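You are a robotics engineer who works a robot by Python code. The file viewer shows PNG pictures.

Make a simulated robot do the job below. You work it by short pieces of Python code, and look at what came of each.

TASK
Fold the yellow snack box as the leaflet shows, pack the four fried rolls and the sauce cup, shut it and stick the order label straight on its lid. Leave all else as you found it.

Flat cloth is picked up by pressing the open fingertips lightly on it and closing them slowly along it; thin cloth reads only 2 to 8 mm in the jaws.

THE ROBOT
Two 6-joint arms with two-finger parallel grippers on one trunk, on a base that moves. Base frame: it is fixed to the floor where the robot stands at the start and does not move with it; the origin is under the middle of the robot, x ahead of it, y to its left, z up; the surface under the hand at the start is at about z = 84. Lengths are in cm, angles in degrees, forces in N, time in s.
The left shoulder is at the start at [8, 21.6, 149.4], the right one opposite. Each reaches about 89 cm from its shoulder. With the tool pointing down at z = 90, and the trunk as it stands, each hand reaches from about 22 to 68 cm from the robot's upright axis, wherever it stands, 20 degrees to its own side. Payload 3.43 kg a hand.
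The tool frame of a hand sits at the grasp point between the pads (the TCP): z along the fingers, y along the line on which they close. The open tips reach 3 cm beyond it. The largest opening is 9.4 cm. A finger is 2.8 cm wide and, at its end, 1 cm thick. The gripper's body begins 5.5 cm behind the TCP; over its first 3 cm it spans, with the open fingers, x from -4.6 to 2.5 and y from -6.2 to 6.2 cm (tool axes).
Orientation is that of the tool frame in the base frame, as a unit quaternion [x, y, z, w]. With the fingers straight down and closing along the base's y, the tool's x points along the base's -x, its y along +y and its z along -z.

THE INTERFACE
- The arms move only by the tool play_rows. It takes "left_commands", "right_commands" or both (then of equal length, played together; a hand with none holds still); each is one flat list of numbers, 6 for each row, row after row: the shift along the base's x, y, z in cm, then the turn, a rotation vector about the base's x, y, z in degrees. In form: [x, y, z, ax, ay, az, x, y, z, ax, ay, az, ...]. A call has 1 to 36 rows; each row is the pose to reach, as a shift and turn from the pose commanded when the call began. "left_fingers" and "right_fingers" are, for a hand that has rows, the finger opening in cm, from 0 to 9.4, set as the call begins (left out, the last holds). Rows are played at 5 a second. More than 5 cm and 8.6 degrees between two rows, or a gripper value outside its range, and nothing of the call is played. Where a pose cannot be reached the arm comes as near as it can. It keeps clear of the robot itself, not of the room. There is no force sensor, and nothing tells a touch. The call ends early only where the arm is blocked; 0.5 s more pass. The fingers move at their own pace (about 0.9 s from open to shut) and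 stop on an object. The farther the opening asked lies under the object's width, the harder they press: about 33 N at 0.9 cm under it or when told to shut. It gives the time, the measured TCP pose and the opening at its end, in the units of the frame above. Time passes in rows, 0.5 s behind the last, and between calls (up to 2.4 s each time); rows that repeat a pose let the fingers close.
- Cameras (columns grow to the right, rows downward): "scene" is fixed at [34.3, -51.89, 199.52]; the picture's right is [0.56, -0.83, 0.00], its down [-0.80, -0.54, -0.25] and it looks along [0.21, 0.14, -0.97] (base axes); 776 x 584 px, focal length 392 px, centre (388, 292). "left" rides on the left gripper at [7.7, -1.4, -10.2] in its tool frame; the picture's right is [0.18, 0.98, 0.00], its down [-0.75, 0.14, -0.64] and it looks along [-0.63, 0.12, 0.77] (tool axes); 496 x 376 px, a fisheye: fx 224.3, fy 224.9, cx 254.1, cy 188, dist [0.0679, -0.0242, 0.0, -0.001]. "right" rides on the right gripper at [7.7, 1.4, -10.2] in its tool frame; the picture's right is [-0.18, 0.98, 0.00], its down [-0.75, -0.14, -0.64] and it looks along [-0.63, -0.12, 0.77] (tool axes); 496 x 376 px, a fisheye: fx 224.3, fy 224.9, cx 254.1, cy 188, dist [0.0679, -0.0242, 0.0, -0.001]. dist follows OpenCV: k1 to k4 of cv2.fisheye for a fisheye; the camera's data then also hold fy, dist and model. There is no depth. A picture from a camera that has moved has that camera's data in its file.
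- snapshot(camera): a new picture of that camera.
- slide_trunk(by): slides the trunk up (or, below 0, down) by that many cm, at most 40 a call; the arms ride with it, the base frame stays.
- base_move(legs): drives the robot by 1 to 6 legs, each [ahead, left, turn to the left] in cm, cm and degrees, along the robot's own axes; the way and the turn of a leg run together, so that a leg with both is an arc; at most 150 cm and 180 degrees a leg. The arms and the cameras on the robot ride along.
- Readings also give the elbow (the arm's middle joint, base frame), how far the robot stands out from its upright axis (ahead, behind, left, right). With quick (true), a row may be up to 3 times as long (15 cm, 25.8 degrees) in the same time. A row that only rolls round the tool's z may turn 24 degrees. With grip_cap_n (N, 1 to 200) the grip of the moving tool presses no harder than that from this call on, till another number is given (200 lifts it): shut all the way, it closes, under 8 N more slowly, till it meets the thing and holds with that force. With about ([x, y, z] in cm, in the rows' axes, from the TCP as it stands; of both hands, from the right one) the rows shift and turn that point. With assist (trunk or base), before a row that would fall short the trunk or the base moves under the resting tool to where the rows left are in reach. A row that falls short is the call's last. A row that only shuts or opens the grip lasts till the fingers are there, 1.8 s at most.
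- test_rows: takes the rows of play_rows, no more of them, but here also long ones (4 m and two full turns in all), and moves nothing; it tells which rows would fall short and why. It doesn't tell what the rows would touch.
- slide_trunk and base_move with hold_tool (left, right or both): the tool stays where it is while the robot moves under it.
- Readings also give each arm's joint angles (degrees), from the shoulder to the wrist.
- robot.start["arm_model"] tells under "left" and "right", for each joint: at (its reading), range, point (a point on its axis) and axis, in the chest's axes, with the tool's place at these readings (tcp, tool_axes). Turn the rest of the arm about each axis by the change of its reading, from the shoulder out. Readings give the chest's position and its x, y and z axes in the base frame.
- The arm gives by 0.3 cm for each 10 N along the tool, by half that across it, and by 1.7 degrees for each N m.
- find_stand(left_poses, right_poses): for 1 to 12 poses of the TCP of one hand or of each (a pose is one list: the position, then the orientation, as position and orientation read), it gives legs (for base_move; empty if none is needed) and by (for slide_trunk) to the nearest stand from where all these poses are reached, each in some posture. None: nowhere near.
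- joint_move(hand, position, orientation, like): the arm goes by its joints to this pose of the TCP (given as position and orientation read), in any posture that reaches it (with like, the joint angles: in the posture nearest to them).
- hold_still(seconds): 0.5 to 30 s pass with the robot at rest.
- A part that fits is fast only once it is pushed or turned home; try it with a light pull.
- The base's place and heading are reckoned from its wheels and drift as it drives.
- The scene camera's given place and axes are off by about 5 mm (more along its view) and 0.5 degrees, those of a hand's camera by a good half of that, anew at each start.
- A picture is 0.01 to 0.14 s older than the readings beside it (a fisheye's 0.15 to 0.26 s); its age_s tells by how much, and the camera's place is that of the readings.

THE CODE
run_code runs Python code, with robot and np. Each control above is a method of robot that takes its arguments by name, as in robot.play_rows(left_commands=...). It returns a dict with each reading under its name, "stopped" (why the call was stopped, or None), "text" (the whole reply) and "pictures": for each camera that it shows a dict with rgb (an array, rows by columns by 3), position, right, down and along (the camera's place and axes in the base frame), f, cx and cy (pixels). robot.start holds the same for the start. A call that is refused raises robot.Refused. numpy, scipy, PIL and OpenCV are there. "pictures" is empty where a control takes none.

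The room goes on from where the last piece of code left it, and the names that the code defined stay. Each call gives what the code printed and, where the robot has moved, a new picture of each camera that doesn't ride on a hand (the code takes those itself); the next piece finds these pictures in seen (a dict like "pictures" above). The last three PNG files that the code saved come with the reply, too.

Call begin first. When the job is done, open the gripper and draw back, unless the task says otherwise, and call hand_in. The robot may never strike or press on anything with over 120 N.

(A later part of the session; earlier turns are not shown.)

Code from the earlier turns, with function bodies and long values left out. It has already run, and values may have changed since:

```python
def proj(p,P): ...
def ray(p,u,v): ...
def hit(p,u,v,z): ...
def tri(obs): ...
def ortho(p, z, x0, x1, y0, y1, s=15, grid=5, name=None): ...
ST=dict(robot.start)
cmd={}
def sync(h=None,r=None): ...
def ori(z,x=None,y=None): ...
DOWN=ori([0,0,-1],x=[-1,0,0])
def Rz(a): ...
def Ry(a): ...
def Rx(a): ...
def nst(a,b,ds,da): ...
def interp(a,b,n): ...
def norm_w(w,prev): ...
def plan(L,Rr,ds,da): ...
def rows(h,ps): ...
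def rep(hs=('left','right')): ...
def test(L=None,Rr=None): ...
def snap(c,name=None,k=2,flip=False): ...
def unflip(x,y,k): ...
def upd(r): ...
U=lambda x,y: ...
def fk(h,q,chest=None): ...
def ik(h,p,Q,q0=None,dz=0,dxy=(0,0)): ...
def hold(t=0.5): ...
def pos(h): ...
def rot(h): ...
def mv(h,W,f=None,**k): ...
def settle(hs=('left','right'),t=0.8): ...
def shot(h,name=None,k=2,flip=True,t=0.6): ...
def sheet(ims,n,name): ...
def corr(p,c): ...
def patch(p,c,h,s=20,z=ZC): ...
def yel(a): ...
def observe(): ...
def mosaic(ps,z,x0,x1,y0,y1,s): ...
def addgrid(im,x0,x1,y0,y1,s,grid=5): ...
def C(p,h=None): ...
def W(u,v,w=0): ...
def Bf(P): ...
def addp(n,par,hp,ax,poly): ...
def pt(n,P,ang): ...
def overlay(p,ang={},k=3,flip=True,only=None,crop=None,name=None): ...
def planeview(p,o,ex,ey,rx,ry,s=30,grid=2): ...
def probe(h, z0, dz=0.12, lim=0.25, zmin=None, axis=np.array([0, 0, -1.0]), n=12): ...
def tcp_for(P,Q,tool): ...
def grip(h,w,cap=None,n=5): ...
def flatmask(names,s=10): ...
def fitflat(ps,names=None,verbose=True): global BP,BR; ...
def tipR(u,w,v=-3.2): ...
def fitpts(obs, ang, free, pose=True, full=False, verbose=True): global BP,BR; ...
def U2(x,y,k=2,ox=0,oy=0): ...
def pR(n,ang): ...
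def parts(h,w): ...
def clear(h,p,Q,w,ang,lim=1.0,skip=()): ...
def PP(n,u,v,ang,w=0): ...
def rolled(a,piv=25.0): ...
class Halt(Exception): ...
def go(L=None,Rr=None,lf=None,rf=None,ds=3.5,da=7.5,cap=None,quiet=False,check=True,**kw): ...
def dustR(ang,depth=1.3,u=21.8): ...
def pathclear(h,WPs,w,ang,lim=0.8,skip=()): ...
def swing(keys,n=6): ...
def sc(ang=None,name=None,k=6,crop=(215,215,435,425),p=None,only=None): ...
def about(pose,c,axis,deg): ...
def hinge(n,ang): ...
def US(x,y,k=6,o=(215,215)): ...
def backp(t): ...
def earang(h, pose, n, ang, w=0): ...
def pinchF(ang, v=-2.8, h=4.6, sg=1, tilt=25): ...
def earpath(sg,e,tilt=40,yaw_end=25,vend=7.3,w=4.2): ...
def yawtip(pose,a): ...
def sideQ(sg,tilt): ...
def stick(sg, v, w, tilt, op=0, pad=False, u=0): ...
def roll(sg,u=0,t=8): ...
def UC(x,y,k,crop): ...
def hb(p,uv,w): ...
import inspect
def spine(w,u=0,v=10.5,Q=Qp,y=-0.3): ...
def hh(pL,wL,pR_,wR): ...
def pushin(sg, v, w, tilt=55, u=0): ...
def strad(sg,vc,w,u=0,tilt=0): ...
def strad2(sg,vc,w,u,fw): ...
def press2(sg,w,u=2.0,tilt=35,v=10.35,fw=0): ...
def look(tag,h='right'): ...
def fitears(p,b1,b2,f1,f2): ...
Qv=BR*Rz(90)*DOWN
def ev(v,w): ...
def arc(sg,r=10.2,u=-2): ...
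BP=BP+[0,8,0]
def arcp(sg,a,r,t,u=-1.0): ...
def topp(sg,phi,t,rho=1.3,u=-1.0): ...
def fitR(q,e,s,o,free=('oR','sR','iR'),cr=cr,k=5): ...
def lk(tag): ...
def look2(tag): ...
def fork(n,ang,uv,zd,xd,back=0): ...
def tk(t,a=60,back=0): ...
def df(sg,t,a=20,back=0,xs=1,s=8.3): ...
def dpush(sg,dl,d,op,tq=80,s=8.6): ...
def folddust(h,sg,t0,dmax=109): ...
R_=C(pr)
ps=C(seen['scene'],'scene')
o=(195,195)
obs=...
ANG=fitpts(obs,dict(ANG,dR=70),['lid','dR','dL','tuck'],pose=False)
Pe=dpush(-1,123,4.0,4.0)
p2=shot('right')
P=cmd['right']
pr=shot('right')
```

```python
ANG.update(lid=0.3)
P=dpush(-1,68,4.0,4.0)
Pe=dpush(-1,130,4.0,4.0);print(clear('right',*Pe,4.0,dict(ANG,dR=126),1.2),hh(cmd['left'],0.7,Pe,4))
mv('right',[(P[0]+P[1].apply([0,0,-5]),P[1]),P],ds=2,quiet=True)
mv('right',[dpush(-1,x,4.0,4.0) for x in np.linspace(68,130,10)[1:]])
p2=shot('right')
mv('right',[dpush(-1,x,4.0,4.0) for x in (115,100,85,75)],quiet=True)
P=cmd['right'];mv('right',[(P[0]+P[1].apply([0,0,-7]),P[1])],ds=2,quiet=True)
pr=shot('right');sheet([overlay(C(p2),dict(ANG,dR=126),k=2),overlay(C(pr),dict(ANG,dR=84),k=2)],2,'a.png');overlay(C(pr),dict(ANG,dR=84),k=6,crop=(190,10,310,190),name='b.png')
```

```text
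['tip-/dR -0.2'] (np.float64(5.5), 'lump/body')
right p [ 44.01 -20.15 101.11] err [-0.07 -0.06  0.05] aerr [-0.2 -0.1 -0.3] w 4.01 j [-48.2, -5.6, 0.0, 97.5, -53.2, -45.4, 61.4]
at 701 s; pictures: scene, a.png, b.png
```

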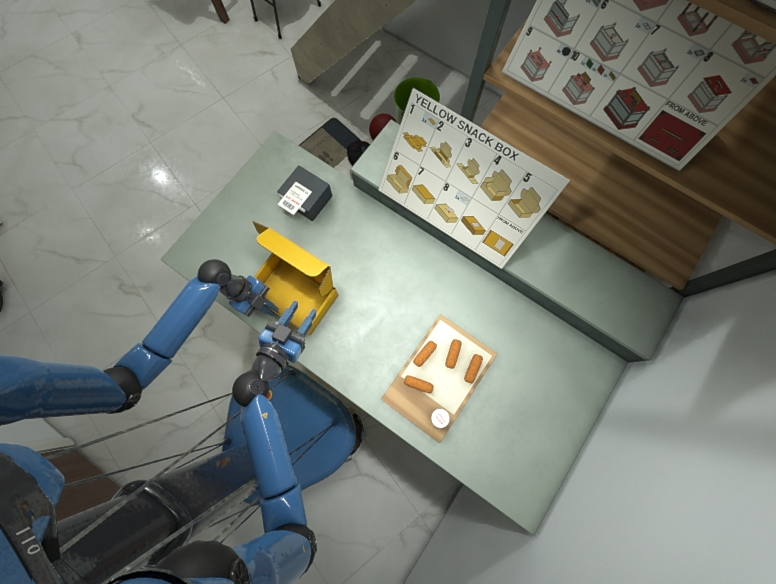

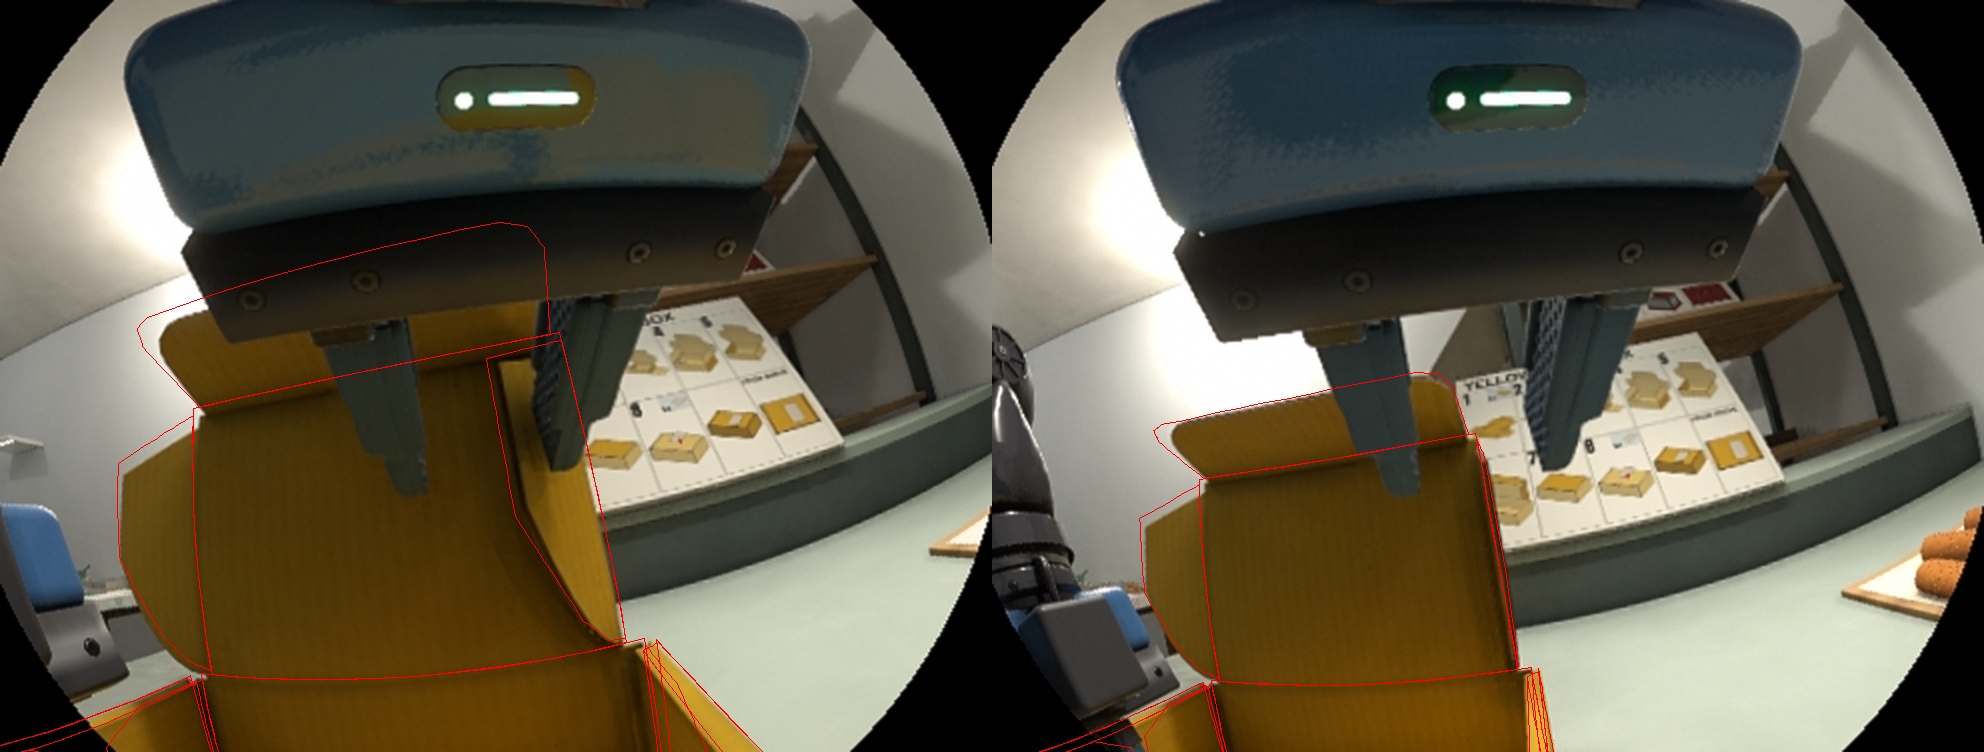

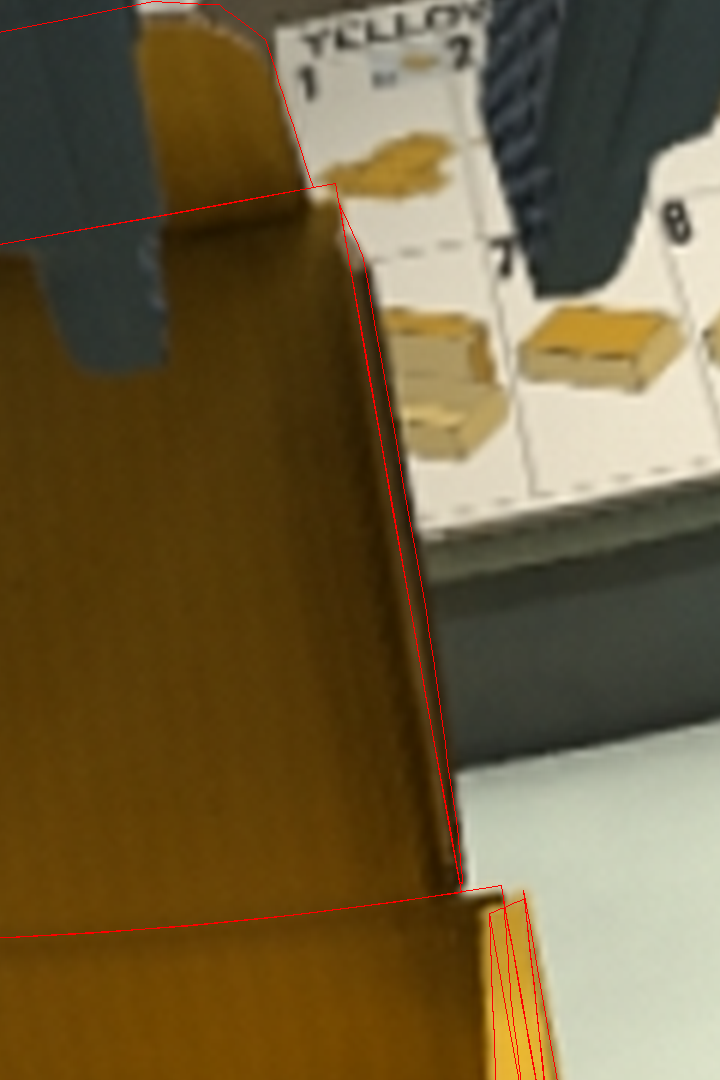

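```python
ANG.update(lid=-2,dR=83,dL=1,tuck=66)
q=np.array(ST['left_joint angles'])
for t,b in ((0,8),(0,0),(45,0),(86,0)):
    P=df(1,t,20,b,-1);s=ik('left',P[0],P[1],q);q=s[0];print(t,np.round(P[0],1),s)
mv('left',[cmd['left'][0]+[0,0,0.4]],quiet=True);grip('left',3.0)
up=(cmd['left'][0]+cmd['left'][1].apply([0,0,-7]),cmd['left'][1])
WP=[up,(np.array([38,6,102.]),df(1,40,30,8,-1)[1]),df(1,1,20,8,-1)]
pathclear('left',WP[1:],3.0,ANG,1.5)
mv('left',WP)
PR=pinchF(ANG,v=-3.0,sg=-1);upR=(PR[0]+PR[1].apply([0,0,-7]),PR[1])
pathclear('right',[upR],2.6,ANG,1.5)
mv('right',[upR],f=2.6,quiet=True);mv('right',[PR],ds=2,quiet=True);grip('right',0,n=6)
mv('right',[PR[0]+[0,0,-0.35]],quiet=True)
pl=shot('left');overlay(C(pl),ANG,k=3,name='a.png');rep()
```

```text
0 [ 51.2   7.4 103. ] (array([  33.,   50.,    0.,   12.,   54., -108., -123.]), 0.23)
0 [ 5.090e+01 -1.000e-01  1.003e+02] (array([  26.,   51.,    0.,    2.,   57., -100., -128.]), 0.62)
45 [ 47.9  -1.2 100.6] (array([  31.,   41.,    0.,    2.,   82.,  -90., -128.]), 9.99)
86 [ 46.6  -3.9 100.8] (array([   9.,   23.,    0.,    2.,  162.,  -81., -171.]), 16.0)
left width 2.99 t 703.5 
left clear: {'tip+/F': (1.3, '1/36'), 'fin+/F': (1.3, '1/36'), 'tip-/F': (-0.2, '7/36'), 'fin-/F': (0.8, '5/36'), 'tip+/sL': (0.2, '9/36'), 'fin+/sL': (1.1, '6/36'), 'tip+/iL': (0.2, '9/36'), 'fin+/iL': (1.1, '6/36'), 'tip+/eFL': (0.7, '9/36'), 'fin+/eFL': (1.5, '7/36'), 'tip+/oL': (0.6, '9/36'), 'fin+/oL': (1.3, '7/36'), 'tip-/eFL': (1.2, '10/36'), 'tip-/sL': (0.9, '10/36'), 'tip-/iL': (0.9, '10/36'), 'tip-/oL': (1.3, '10/36')}
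left p [ 51.09   7.42 103.17] err [ 0.1  -0.02  0.13] aerr [0.1 0.2 0.2] w 2.99 j [33.0, 45.3, 0.0, 22.5, 56.4, -111.1, -118.2]
right clear: {'tip-/F': (1.2, '22/22')}
right width 0.69 t 713.4 
left p [ 51.09   7.41 103.16] err [ 0.1  -0.03  0.12] aerr [-0.   0.3 -0. ] w 2.99 j [33.0, 45.1, 0.0, 22.7, 56.5, -111.1, -118.1]
right p [ 34.47 -17.21  88.7 ] err [-0.11 -0.08  0.36] aerr [ 0.1 -0.2 -0.4] w 0.69 j [-36.0, 1.7, 0.0, 85.9, 19.6, -71.4, -58.0]
at 715 s; pictures: scene, a.png
```

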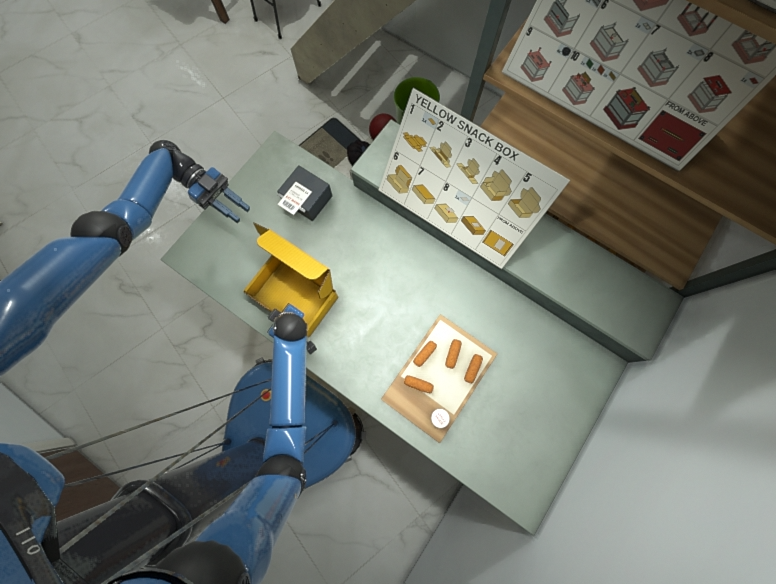

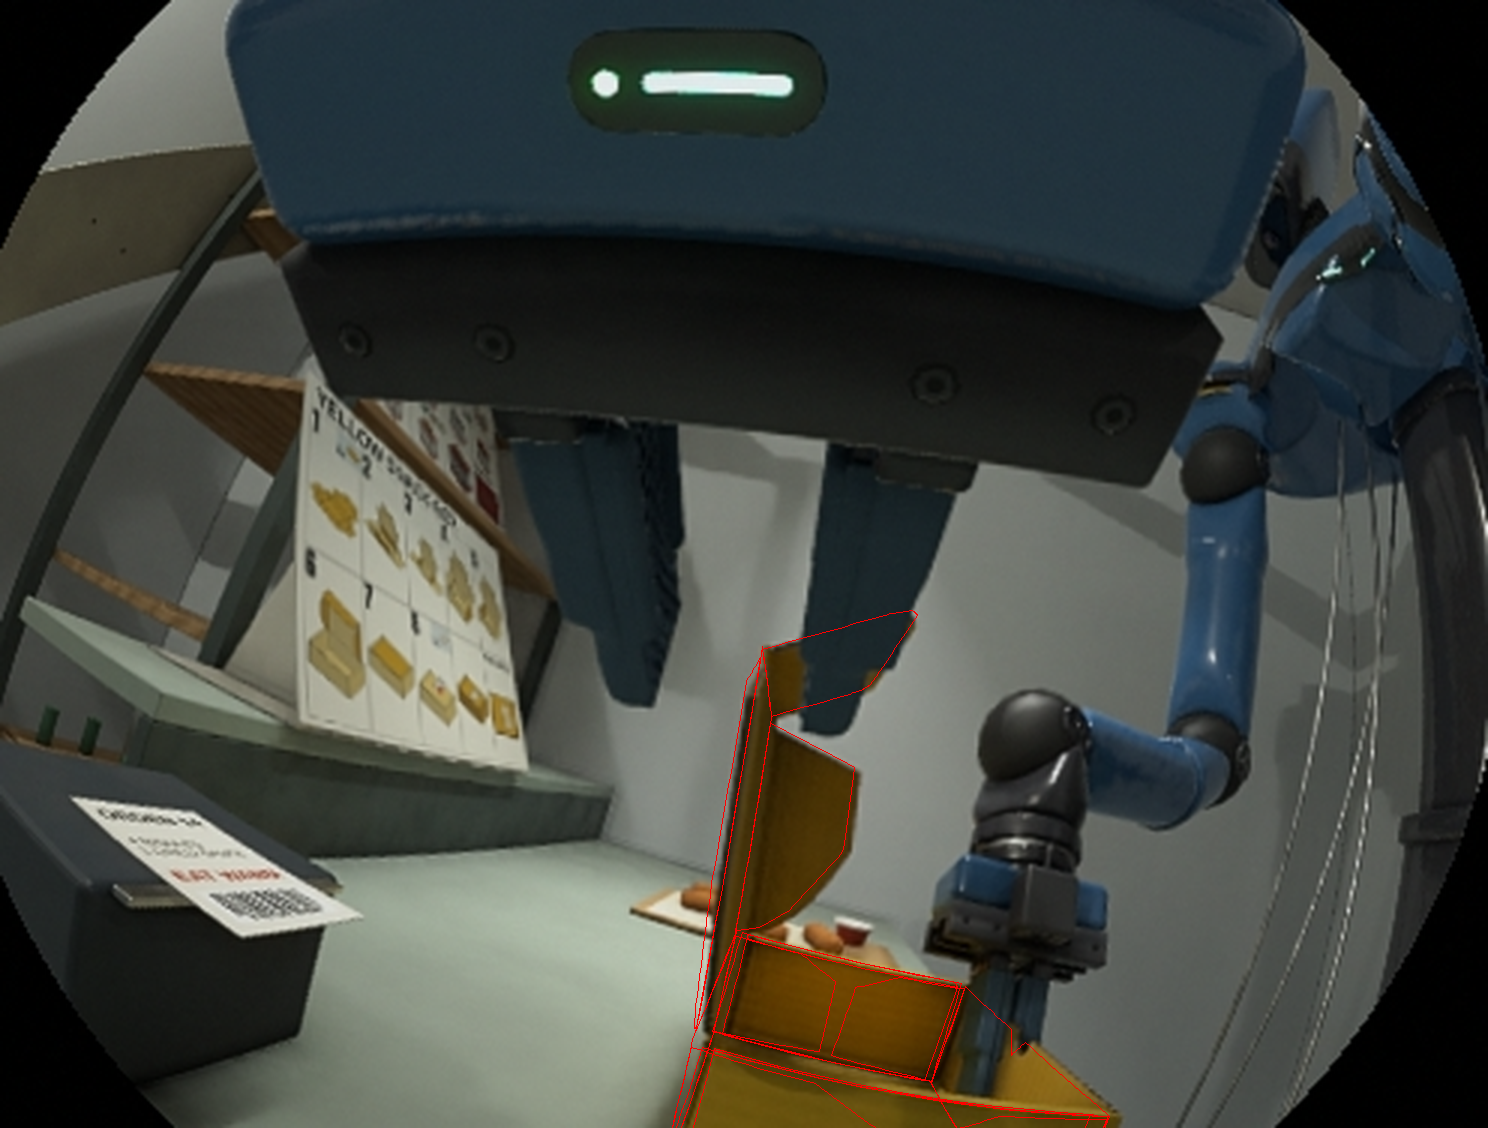

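```python
plabel1=pl
WP=[df(1,1,20,0,-1)]+[df(1,x,20,0,-1) for x in np.linspace(1,86,15)[1:]]+[dpush(1,76,1.6,2.2),dpush(1,72,4,4),dpush(1,130,4,4)]
test(WP,None)
q=np.array(ST['left_joint angles'])
for P in WP[::2]:
    s=ik('left',P[0],P[1],q);q=s[0];print(s,hh(P,2,cmd['right'],0.7))
print(ST['chest position'])
```

```text
every row is in reach
(array([  26.,   35.,    0.,   37.,   61., -108., -111.]), 0.0) (np.float64(17.7), 'tip-/body')
(array([  28.,   22.,    0.,   59.,   66., -102.,  -99.]), 0.0) (np.float64(17.1), 'tip-/body')
(array([ 29.,  13.,   0.,  74.,  67., -94., -90.]), 0.0) (np.float64(16.6), 'tip-/body')
(array([ 29.,   4.,   0.,  85.,  66., -84., -82.]), 0.0) (np.float64(16.1), 'tip-/body')
(array([ 27.,  -3.,   0.,  95.,  64., -71., -75.]), 0.0) (np.float64(15.3), 'body/lump')
(array([ 22., -10.,   0., 102.,  58., -57., -66.]), 0.0) (np.float64(13.2), 'body/lump')
(array([ 14., -15.,   0., 107.,  46., -41., -51.]), 0.0) (np.float64(11.2), 'body/lump')
(array([  4., -18.,   0., 109.,  15., -28., -16.]), 0.0) (np.float64(8.9), 'cam/lump')
(array([  8., -21.,   0., 112.,  32., -32., -35.]), 0.0) (np.float64(9.1), 'body/lump')
[-3.99, -25.65, 148.49]
at 715 s; pictures: scene
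```

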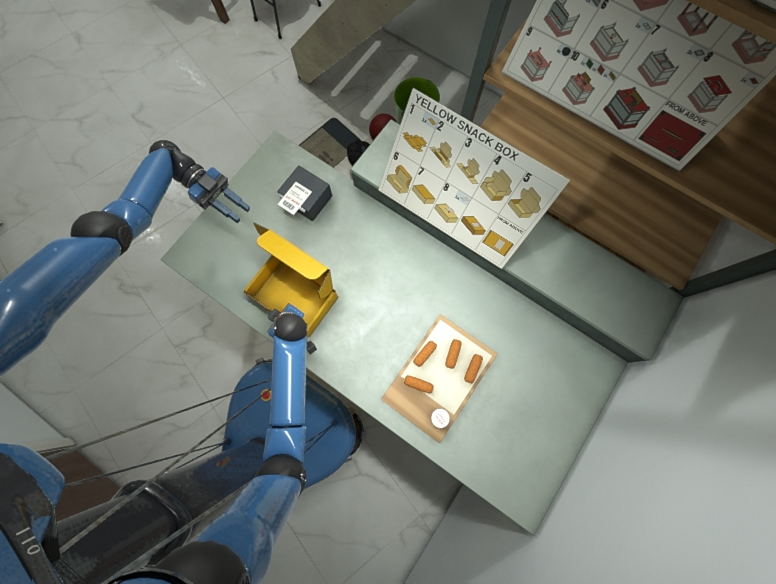

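```python
h='left';sg=1
mv(h,[df(sg,1,20,0,-1)],ds=2,quiet=True);grip(h,0.95)
mv(h,[df(sg,x,20,0,-1) for x in np.linspace(1,90,16)[1:]])
p1=shot(h)
mv(h,[df(sg,x,20,0,-1) for x in (80,70,60,52)],quiet=True)
grip(h,4.0)
mv(h,[df(sg,52,20,2.6,-1),dpush(sg,44,4.0,4.0,60),dpush(sg,60,4.0,4.0,75)]+[dpush(sg,x,4.0,4.0) for x in np.linspace(70,128,9)])
p2=shot(h);sc(dict(ANG,dL=124),'s1.png',crop=(195,195,415,405))
mv(h,[dpush(sg,x,4.0,4.0) for x in (115,100,85,73)],quiet=True)
P=cmd[h];mv(h,[(P[0]+P[1].apply([0,0,-7]),P[1])],ds=2,quiet=True)
pl=shot(h);sheet([overlay(C(p2),dict(ANG,dL=124),k=2),overlay(C(pl),dict(ANG,dL=83),k=2)],2,'a.png');overlay(C(pl),dict(ANG,dL=83),k=6,crop=(190,10,310,190),name='b.png')
```

```text
left width 1.0 t 717.4 
left p [ 46.59  -4.2  100.71] err [ 0.01 -0.04 -0.05] aerr [-0.3 -0.3 -0.1] w 1.01 j [-0.1, -18.3, 0.0, 109.1, 0.3, -26.6, 0.0]
left width 4.05 t 725.2 
left p [ 44.57  -8.01 101.27] err [ 0.18  0.01 -0.02] aerr [-0.1 -0.2  0.5] w 4.07 j [-2.0, -21.2, 0.0, 112.1, 15.8, -27.7, -16.3]
at 732 s; pictures: scene, s1.png, a.png, b.png
```

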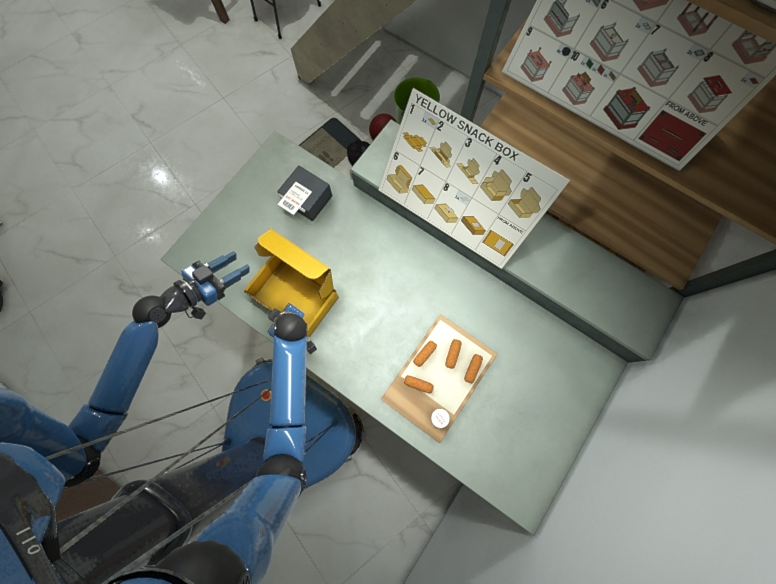

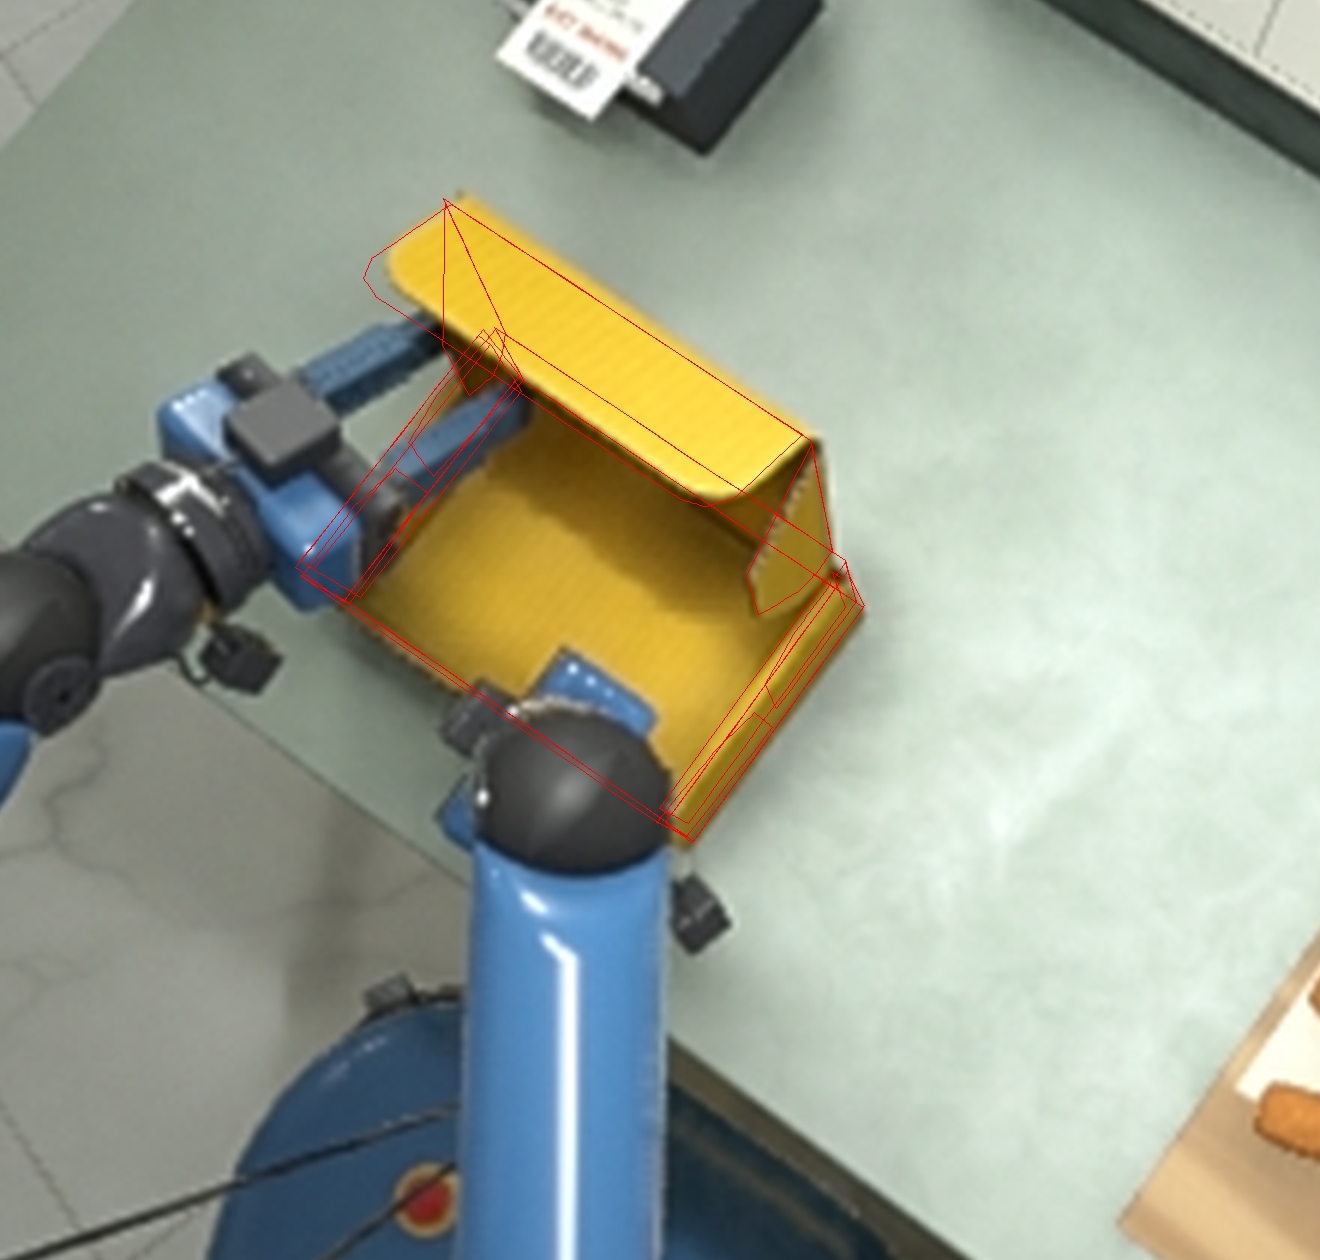

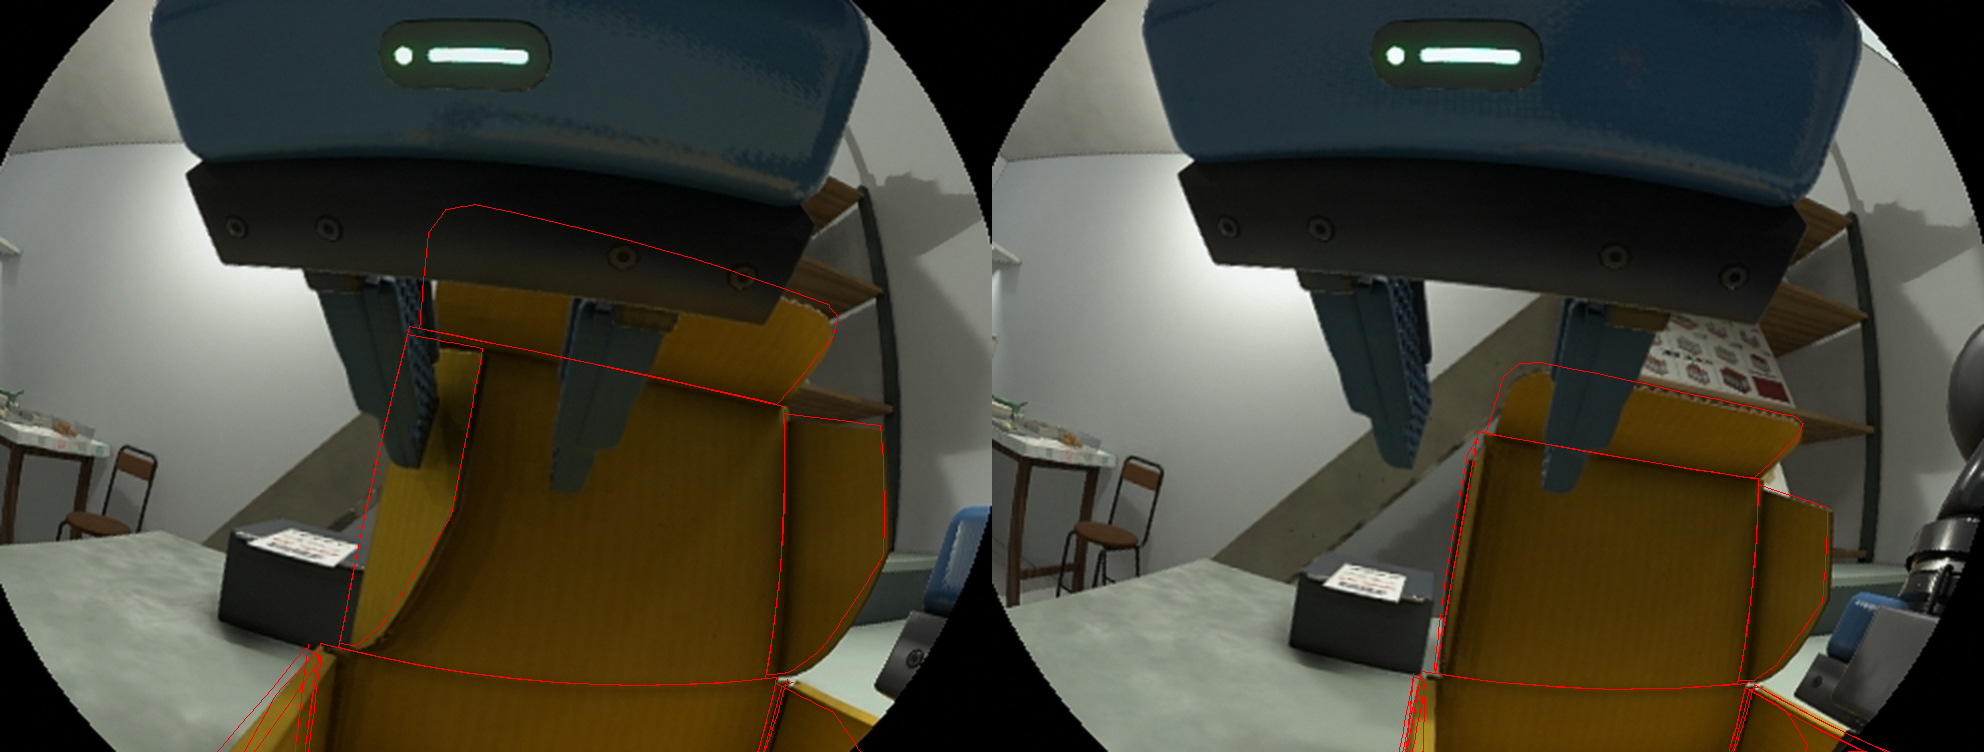

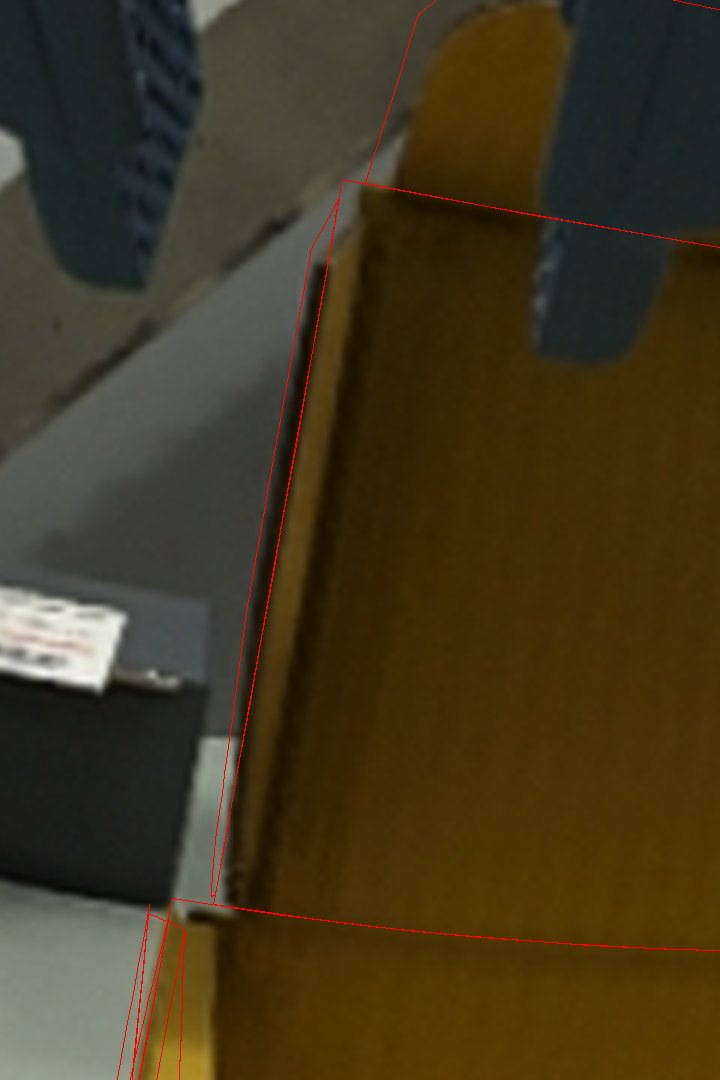

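```python
BP=BP+[0,-0.3,0]
P=dpush(1,68,4.0,4.0)
mv(h,[(P[0]+P[1].apply([0,0,-5]),P[1]),P],ds=2,quiet=True)
mv(h,[dpush(1,x,4.0,4.0) for x in np.linspace(68,129,10)[1:]])
mv(h,[dpush(1,x,4.0,4.0) for x in (115,100,85,75)],quiet=True)
P=cmd[h];mv(h,[(P[0]+P[1].apply([0,0,-7]),P[1])],ds=2,quiet=True)
mv('right',[cmd['right'][0]+[0,0,0.4]],quiet=True);grip('right',3.0)
mv('right',[(cmd['right'][0]+cmd['right'][1].apply([0,0,-7]),cmd['right'][1])],quiet=True)
pl=shot(h);pr=shot('right');ANG['dL']=84
overlay(C(pl),ANG,k=3,name='a.png');overlay(C(pr),ANG,k=3,name='b.png');sc(ANG,'s.png',crop=(195,195,415,405))
```

```text
left p [ 44.42  -8.37 101.38] err [-0.    0.    0.09] aerr [-0.1 -0.2  0.5] w 4.02 j [-2.8, -21.4, 0.0, 112.5, 14.3, -27.7, -14.6]
right width 3.02 t 740.7
at 743 s; pictures: scene, a.png, b.png, s.png
```

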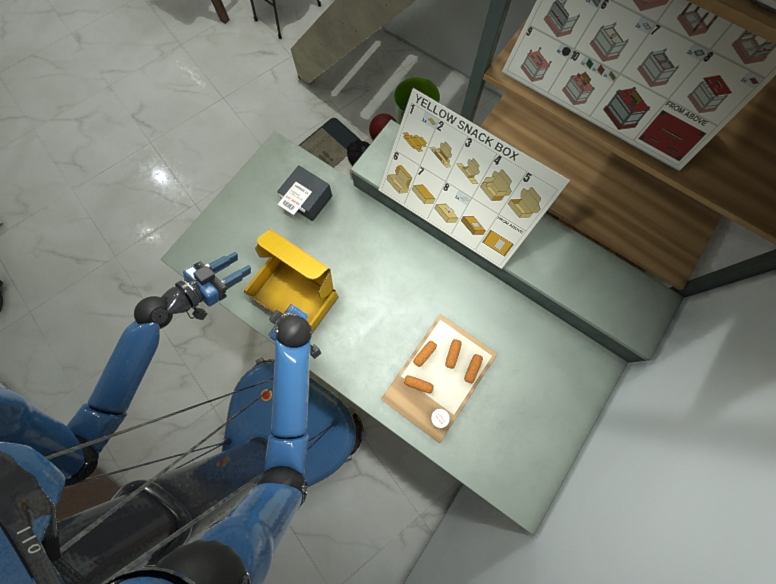

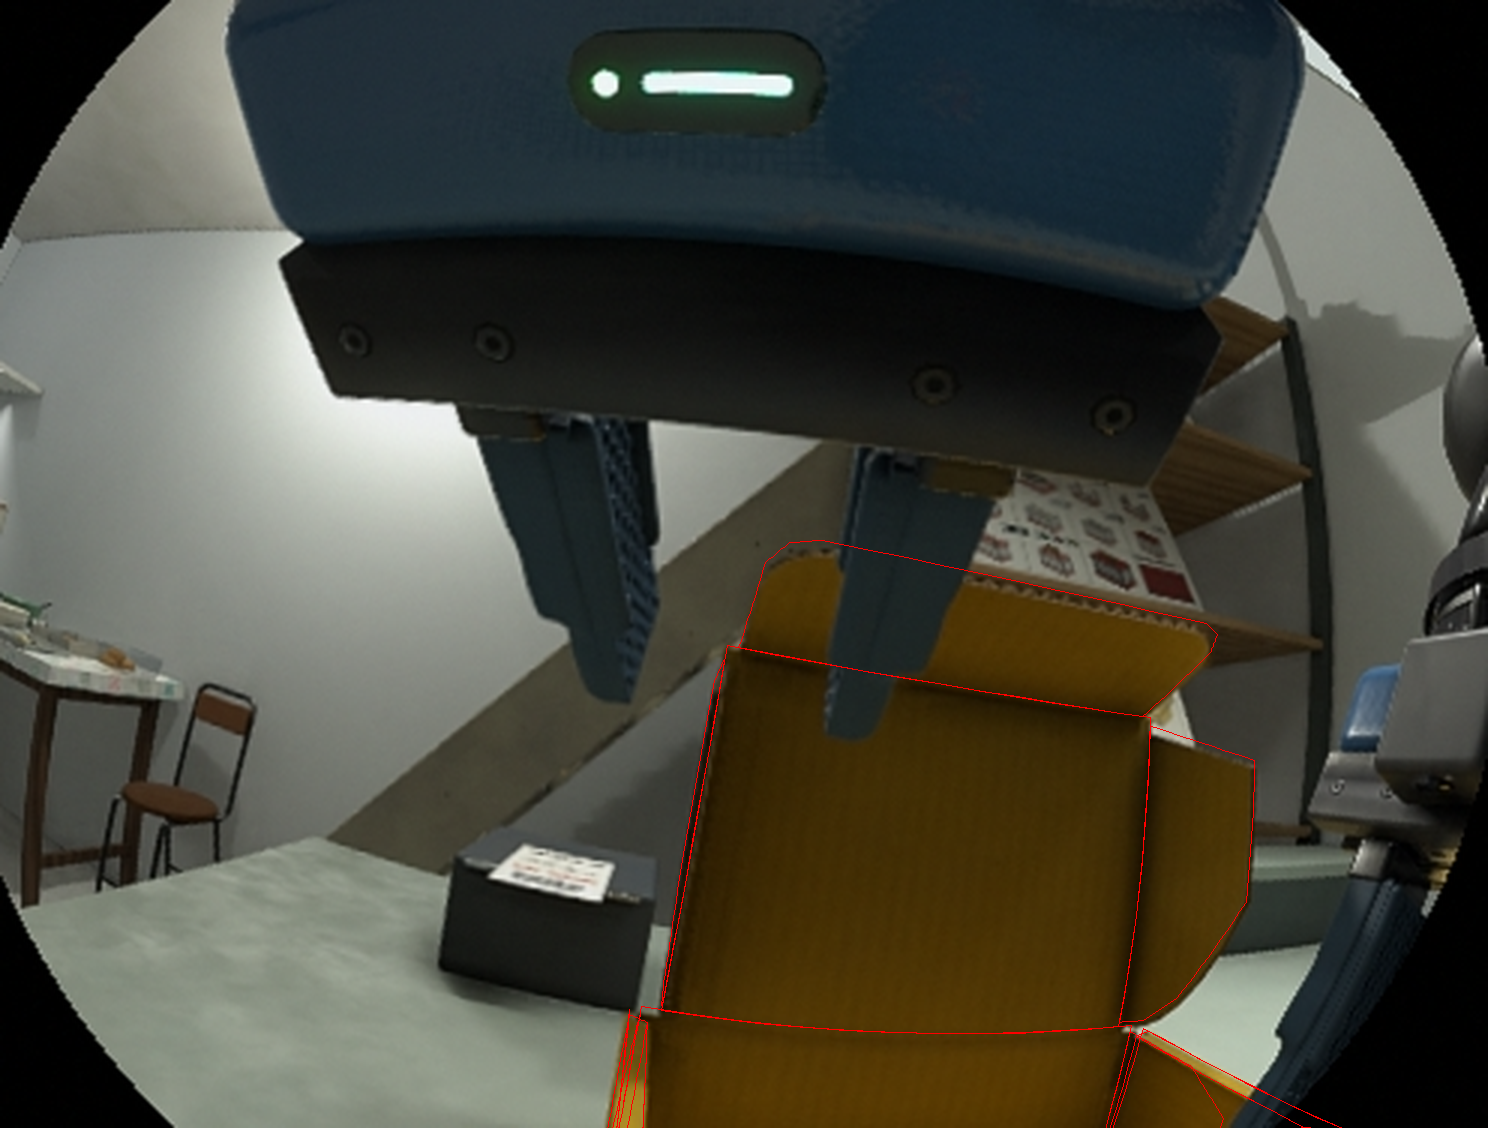

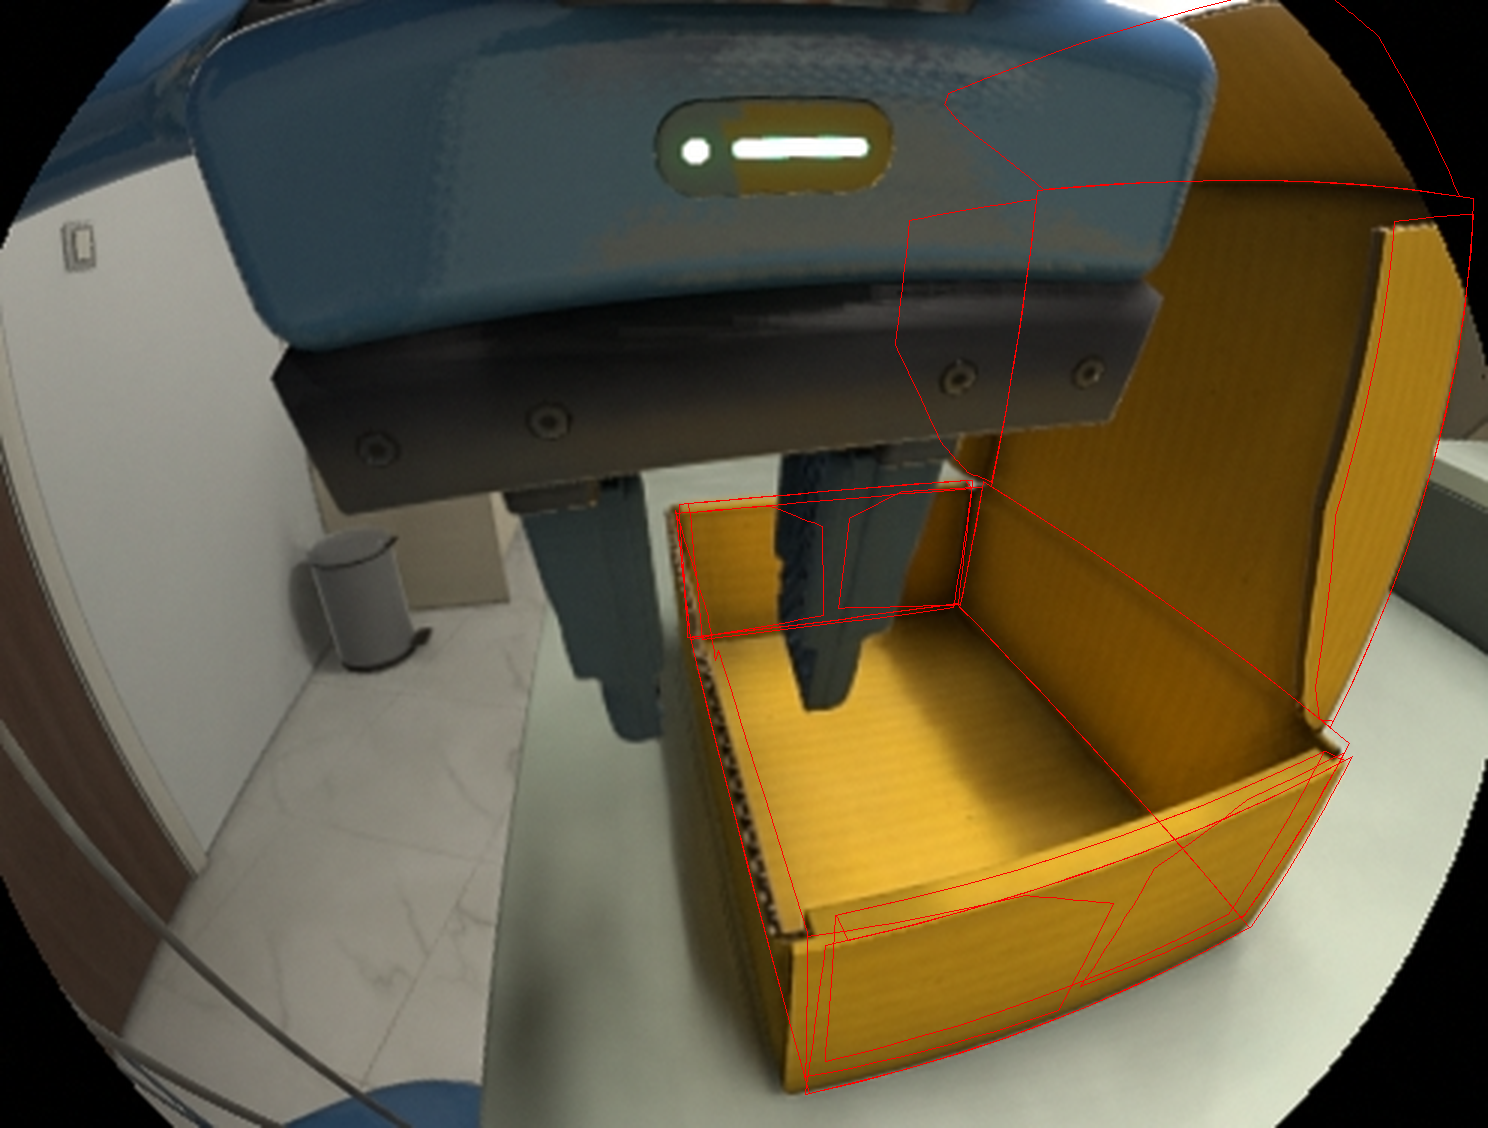

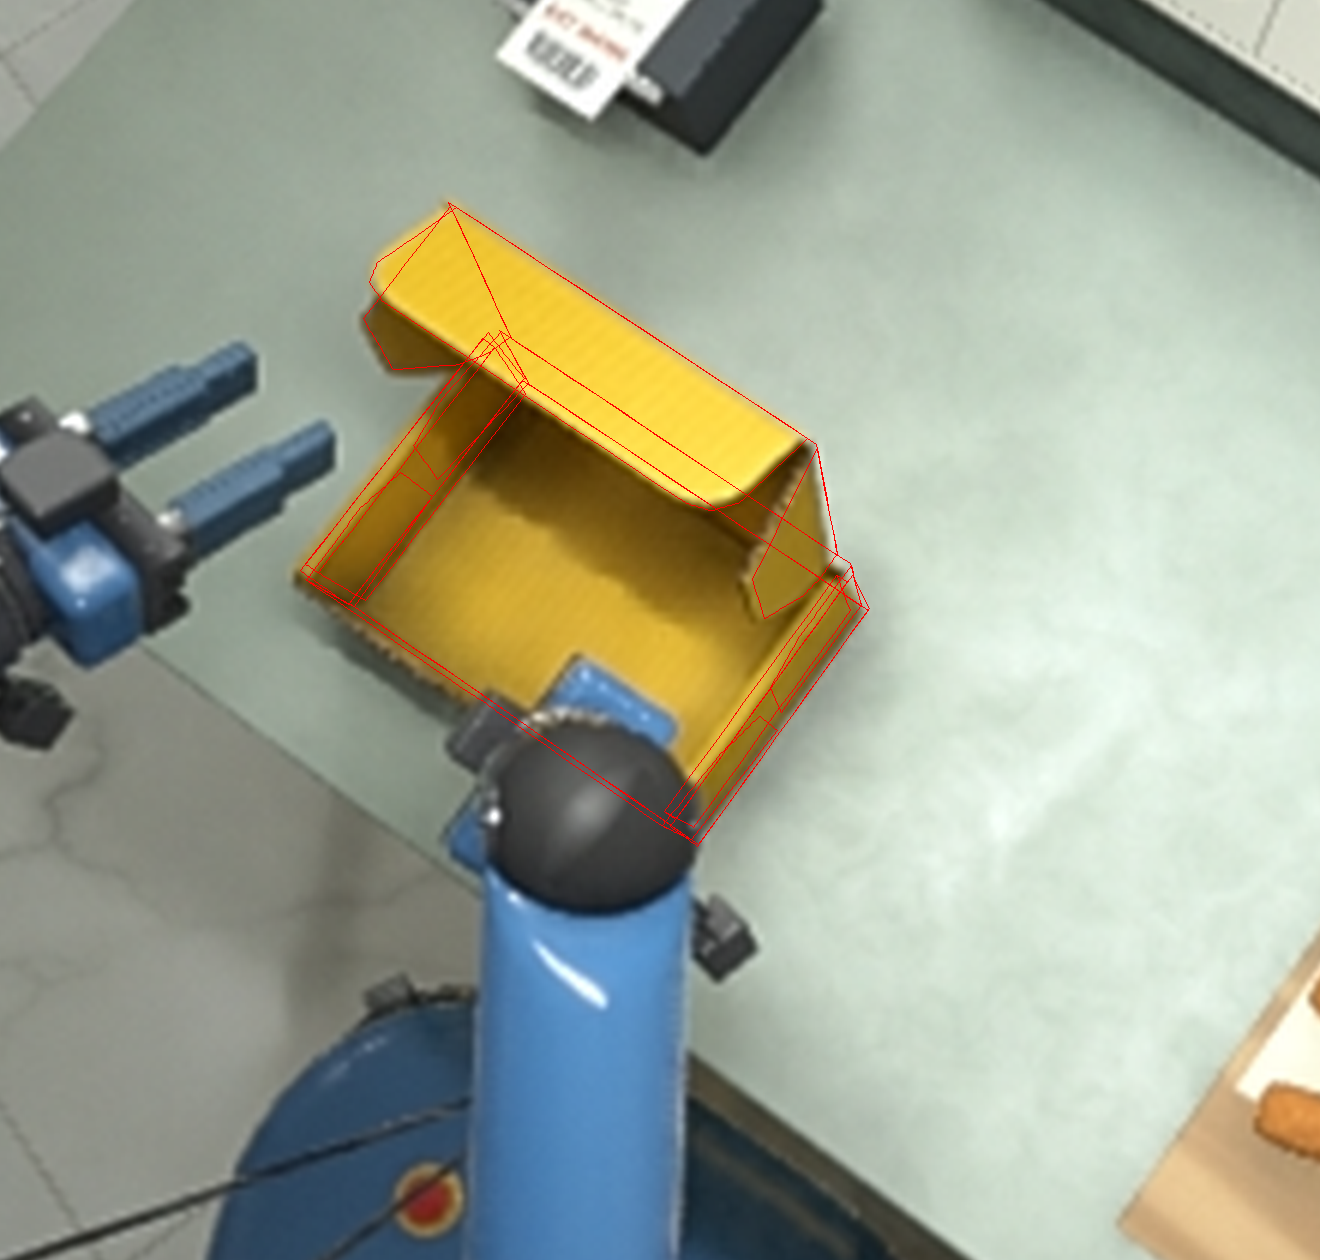

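```python
mv('left',[(np.array([32,6,104.]),Ry(-50)*DOWN)],quiet=True)
Qv=Ry(-5)*DOWN
mv('right',[(np.array([34,-30,100.]),Rz(45)*Ry(-15)*DOWN),(np.array([50,-55,99.]),Qv)],f=9.4)
v1=shot('right','a.png',k=3)
mv('right',[(np.array([46,-68,99.]),Qv)])
v2=shot('right','b.png',k=3)
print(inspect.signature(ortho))
```

```text
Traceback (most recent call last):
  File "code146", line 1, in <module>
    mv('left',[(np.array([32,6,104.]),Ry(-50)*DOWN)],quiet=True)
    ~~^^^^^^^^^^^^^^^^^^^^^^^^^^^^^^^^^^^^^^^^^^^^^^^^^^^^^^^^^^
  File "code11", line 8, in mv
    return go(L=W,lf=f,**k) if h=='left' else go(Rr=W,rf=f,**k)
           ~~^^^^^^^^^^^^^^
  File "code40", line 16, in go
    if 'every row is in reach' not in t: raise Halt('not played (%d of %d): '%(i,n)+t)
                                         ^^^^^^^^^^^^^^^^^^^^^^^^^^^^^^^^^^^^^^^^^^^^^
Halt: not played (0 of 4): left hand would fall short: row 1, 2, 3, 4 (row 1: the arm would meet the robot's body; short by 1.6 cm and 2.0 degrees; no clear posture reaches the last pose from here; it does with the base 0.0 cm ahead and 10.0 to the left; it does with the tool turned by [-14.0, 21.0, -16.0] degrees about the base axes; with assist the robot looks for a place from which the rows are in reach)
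at 743 s; pictures: scene
```

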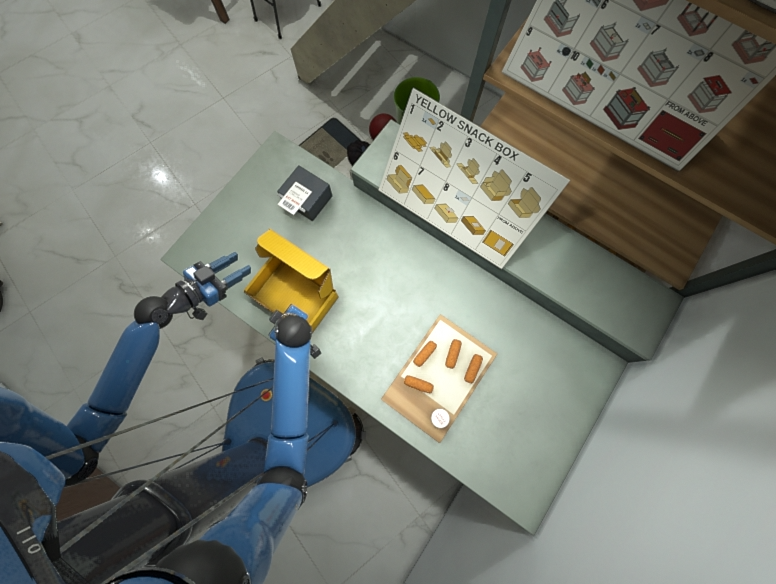

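```python
PV=press2(-1,13,-2.5,12,-17,fw=8)
pathclear('left',[PV],4,ANG,1.5)
mv('left',[PV],quiet=True)
Qv=Ry(-5)*DOWN
mv('right',[(np.array([34,-30,99.]),Rz(45)*Ry(-15)*DOWN),(np.array([50,-55,98.]),Qv)],f=9.4)
v1=shot('right','a.png',k=3)
mv('right',[(np.array([46,-68,98.]),Qv)])
v2=shot('right','b.png',k=3)
pl=shot('left','l.png')
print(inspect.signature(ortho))
```

```text
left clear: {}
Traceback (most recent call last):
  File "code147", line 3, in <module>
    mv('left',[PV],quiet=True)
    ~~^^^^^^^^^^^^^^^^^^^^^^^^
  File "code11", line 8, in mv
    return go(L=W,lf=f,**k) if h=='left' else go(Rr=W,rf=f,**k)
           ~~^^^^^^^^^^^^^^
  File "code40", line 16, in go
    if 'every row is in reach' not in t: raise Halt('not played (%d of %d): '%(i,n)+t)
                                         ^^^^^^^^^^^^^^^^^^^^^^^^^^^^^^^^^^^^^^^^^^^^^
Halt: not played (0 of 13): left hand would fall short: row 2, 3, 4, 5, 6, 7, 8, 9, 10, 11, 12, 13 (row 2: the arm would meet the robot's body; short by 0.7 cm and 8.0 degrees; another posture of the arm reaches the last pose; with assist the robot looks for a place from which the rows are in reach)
at 743 s; pictures: scene
```

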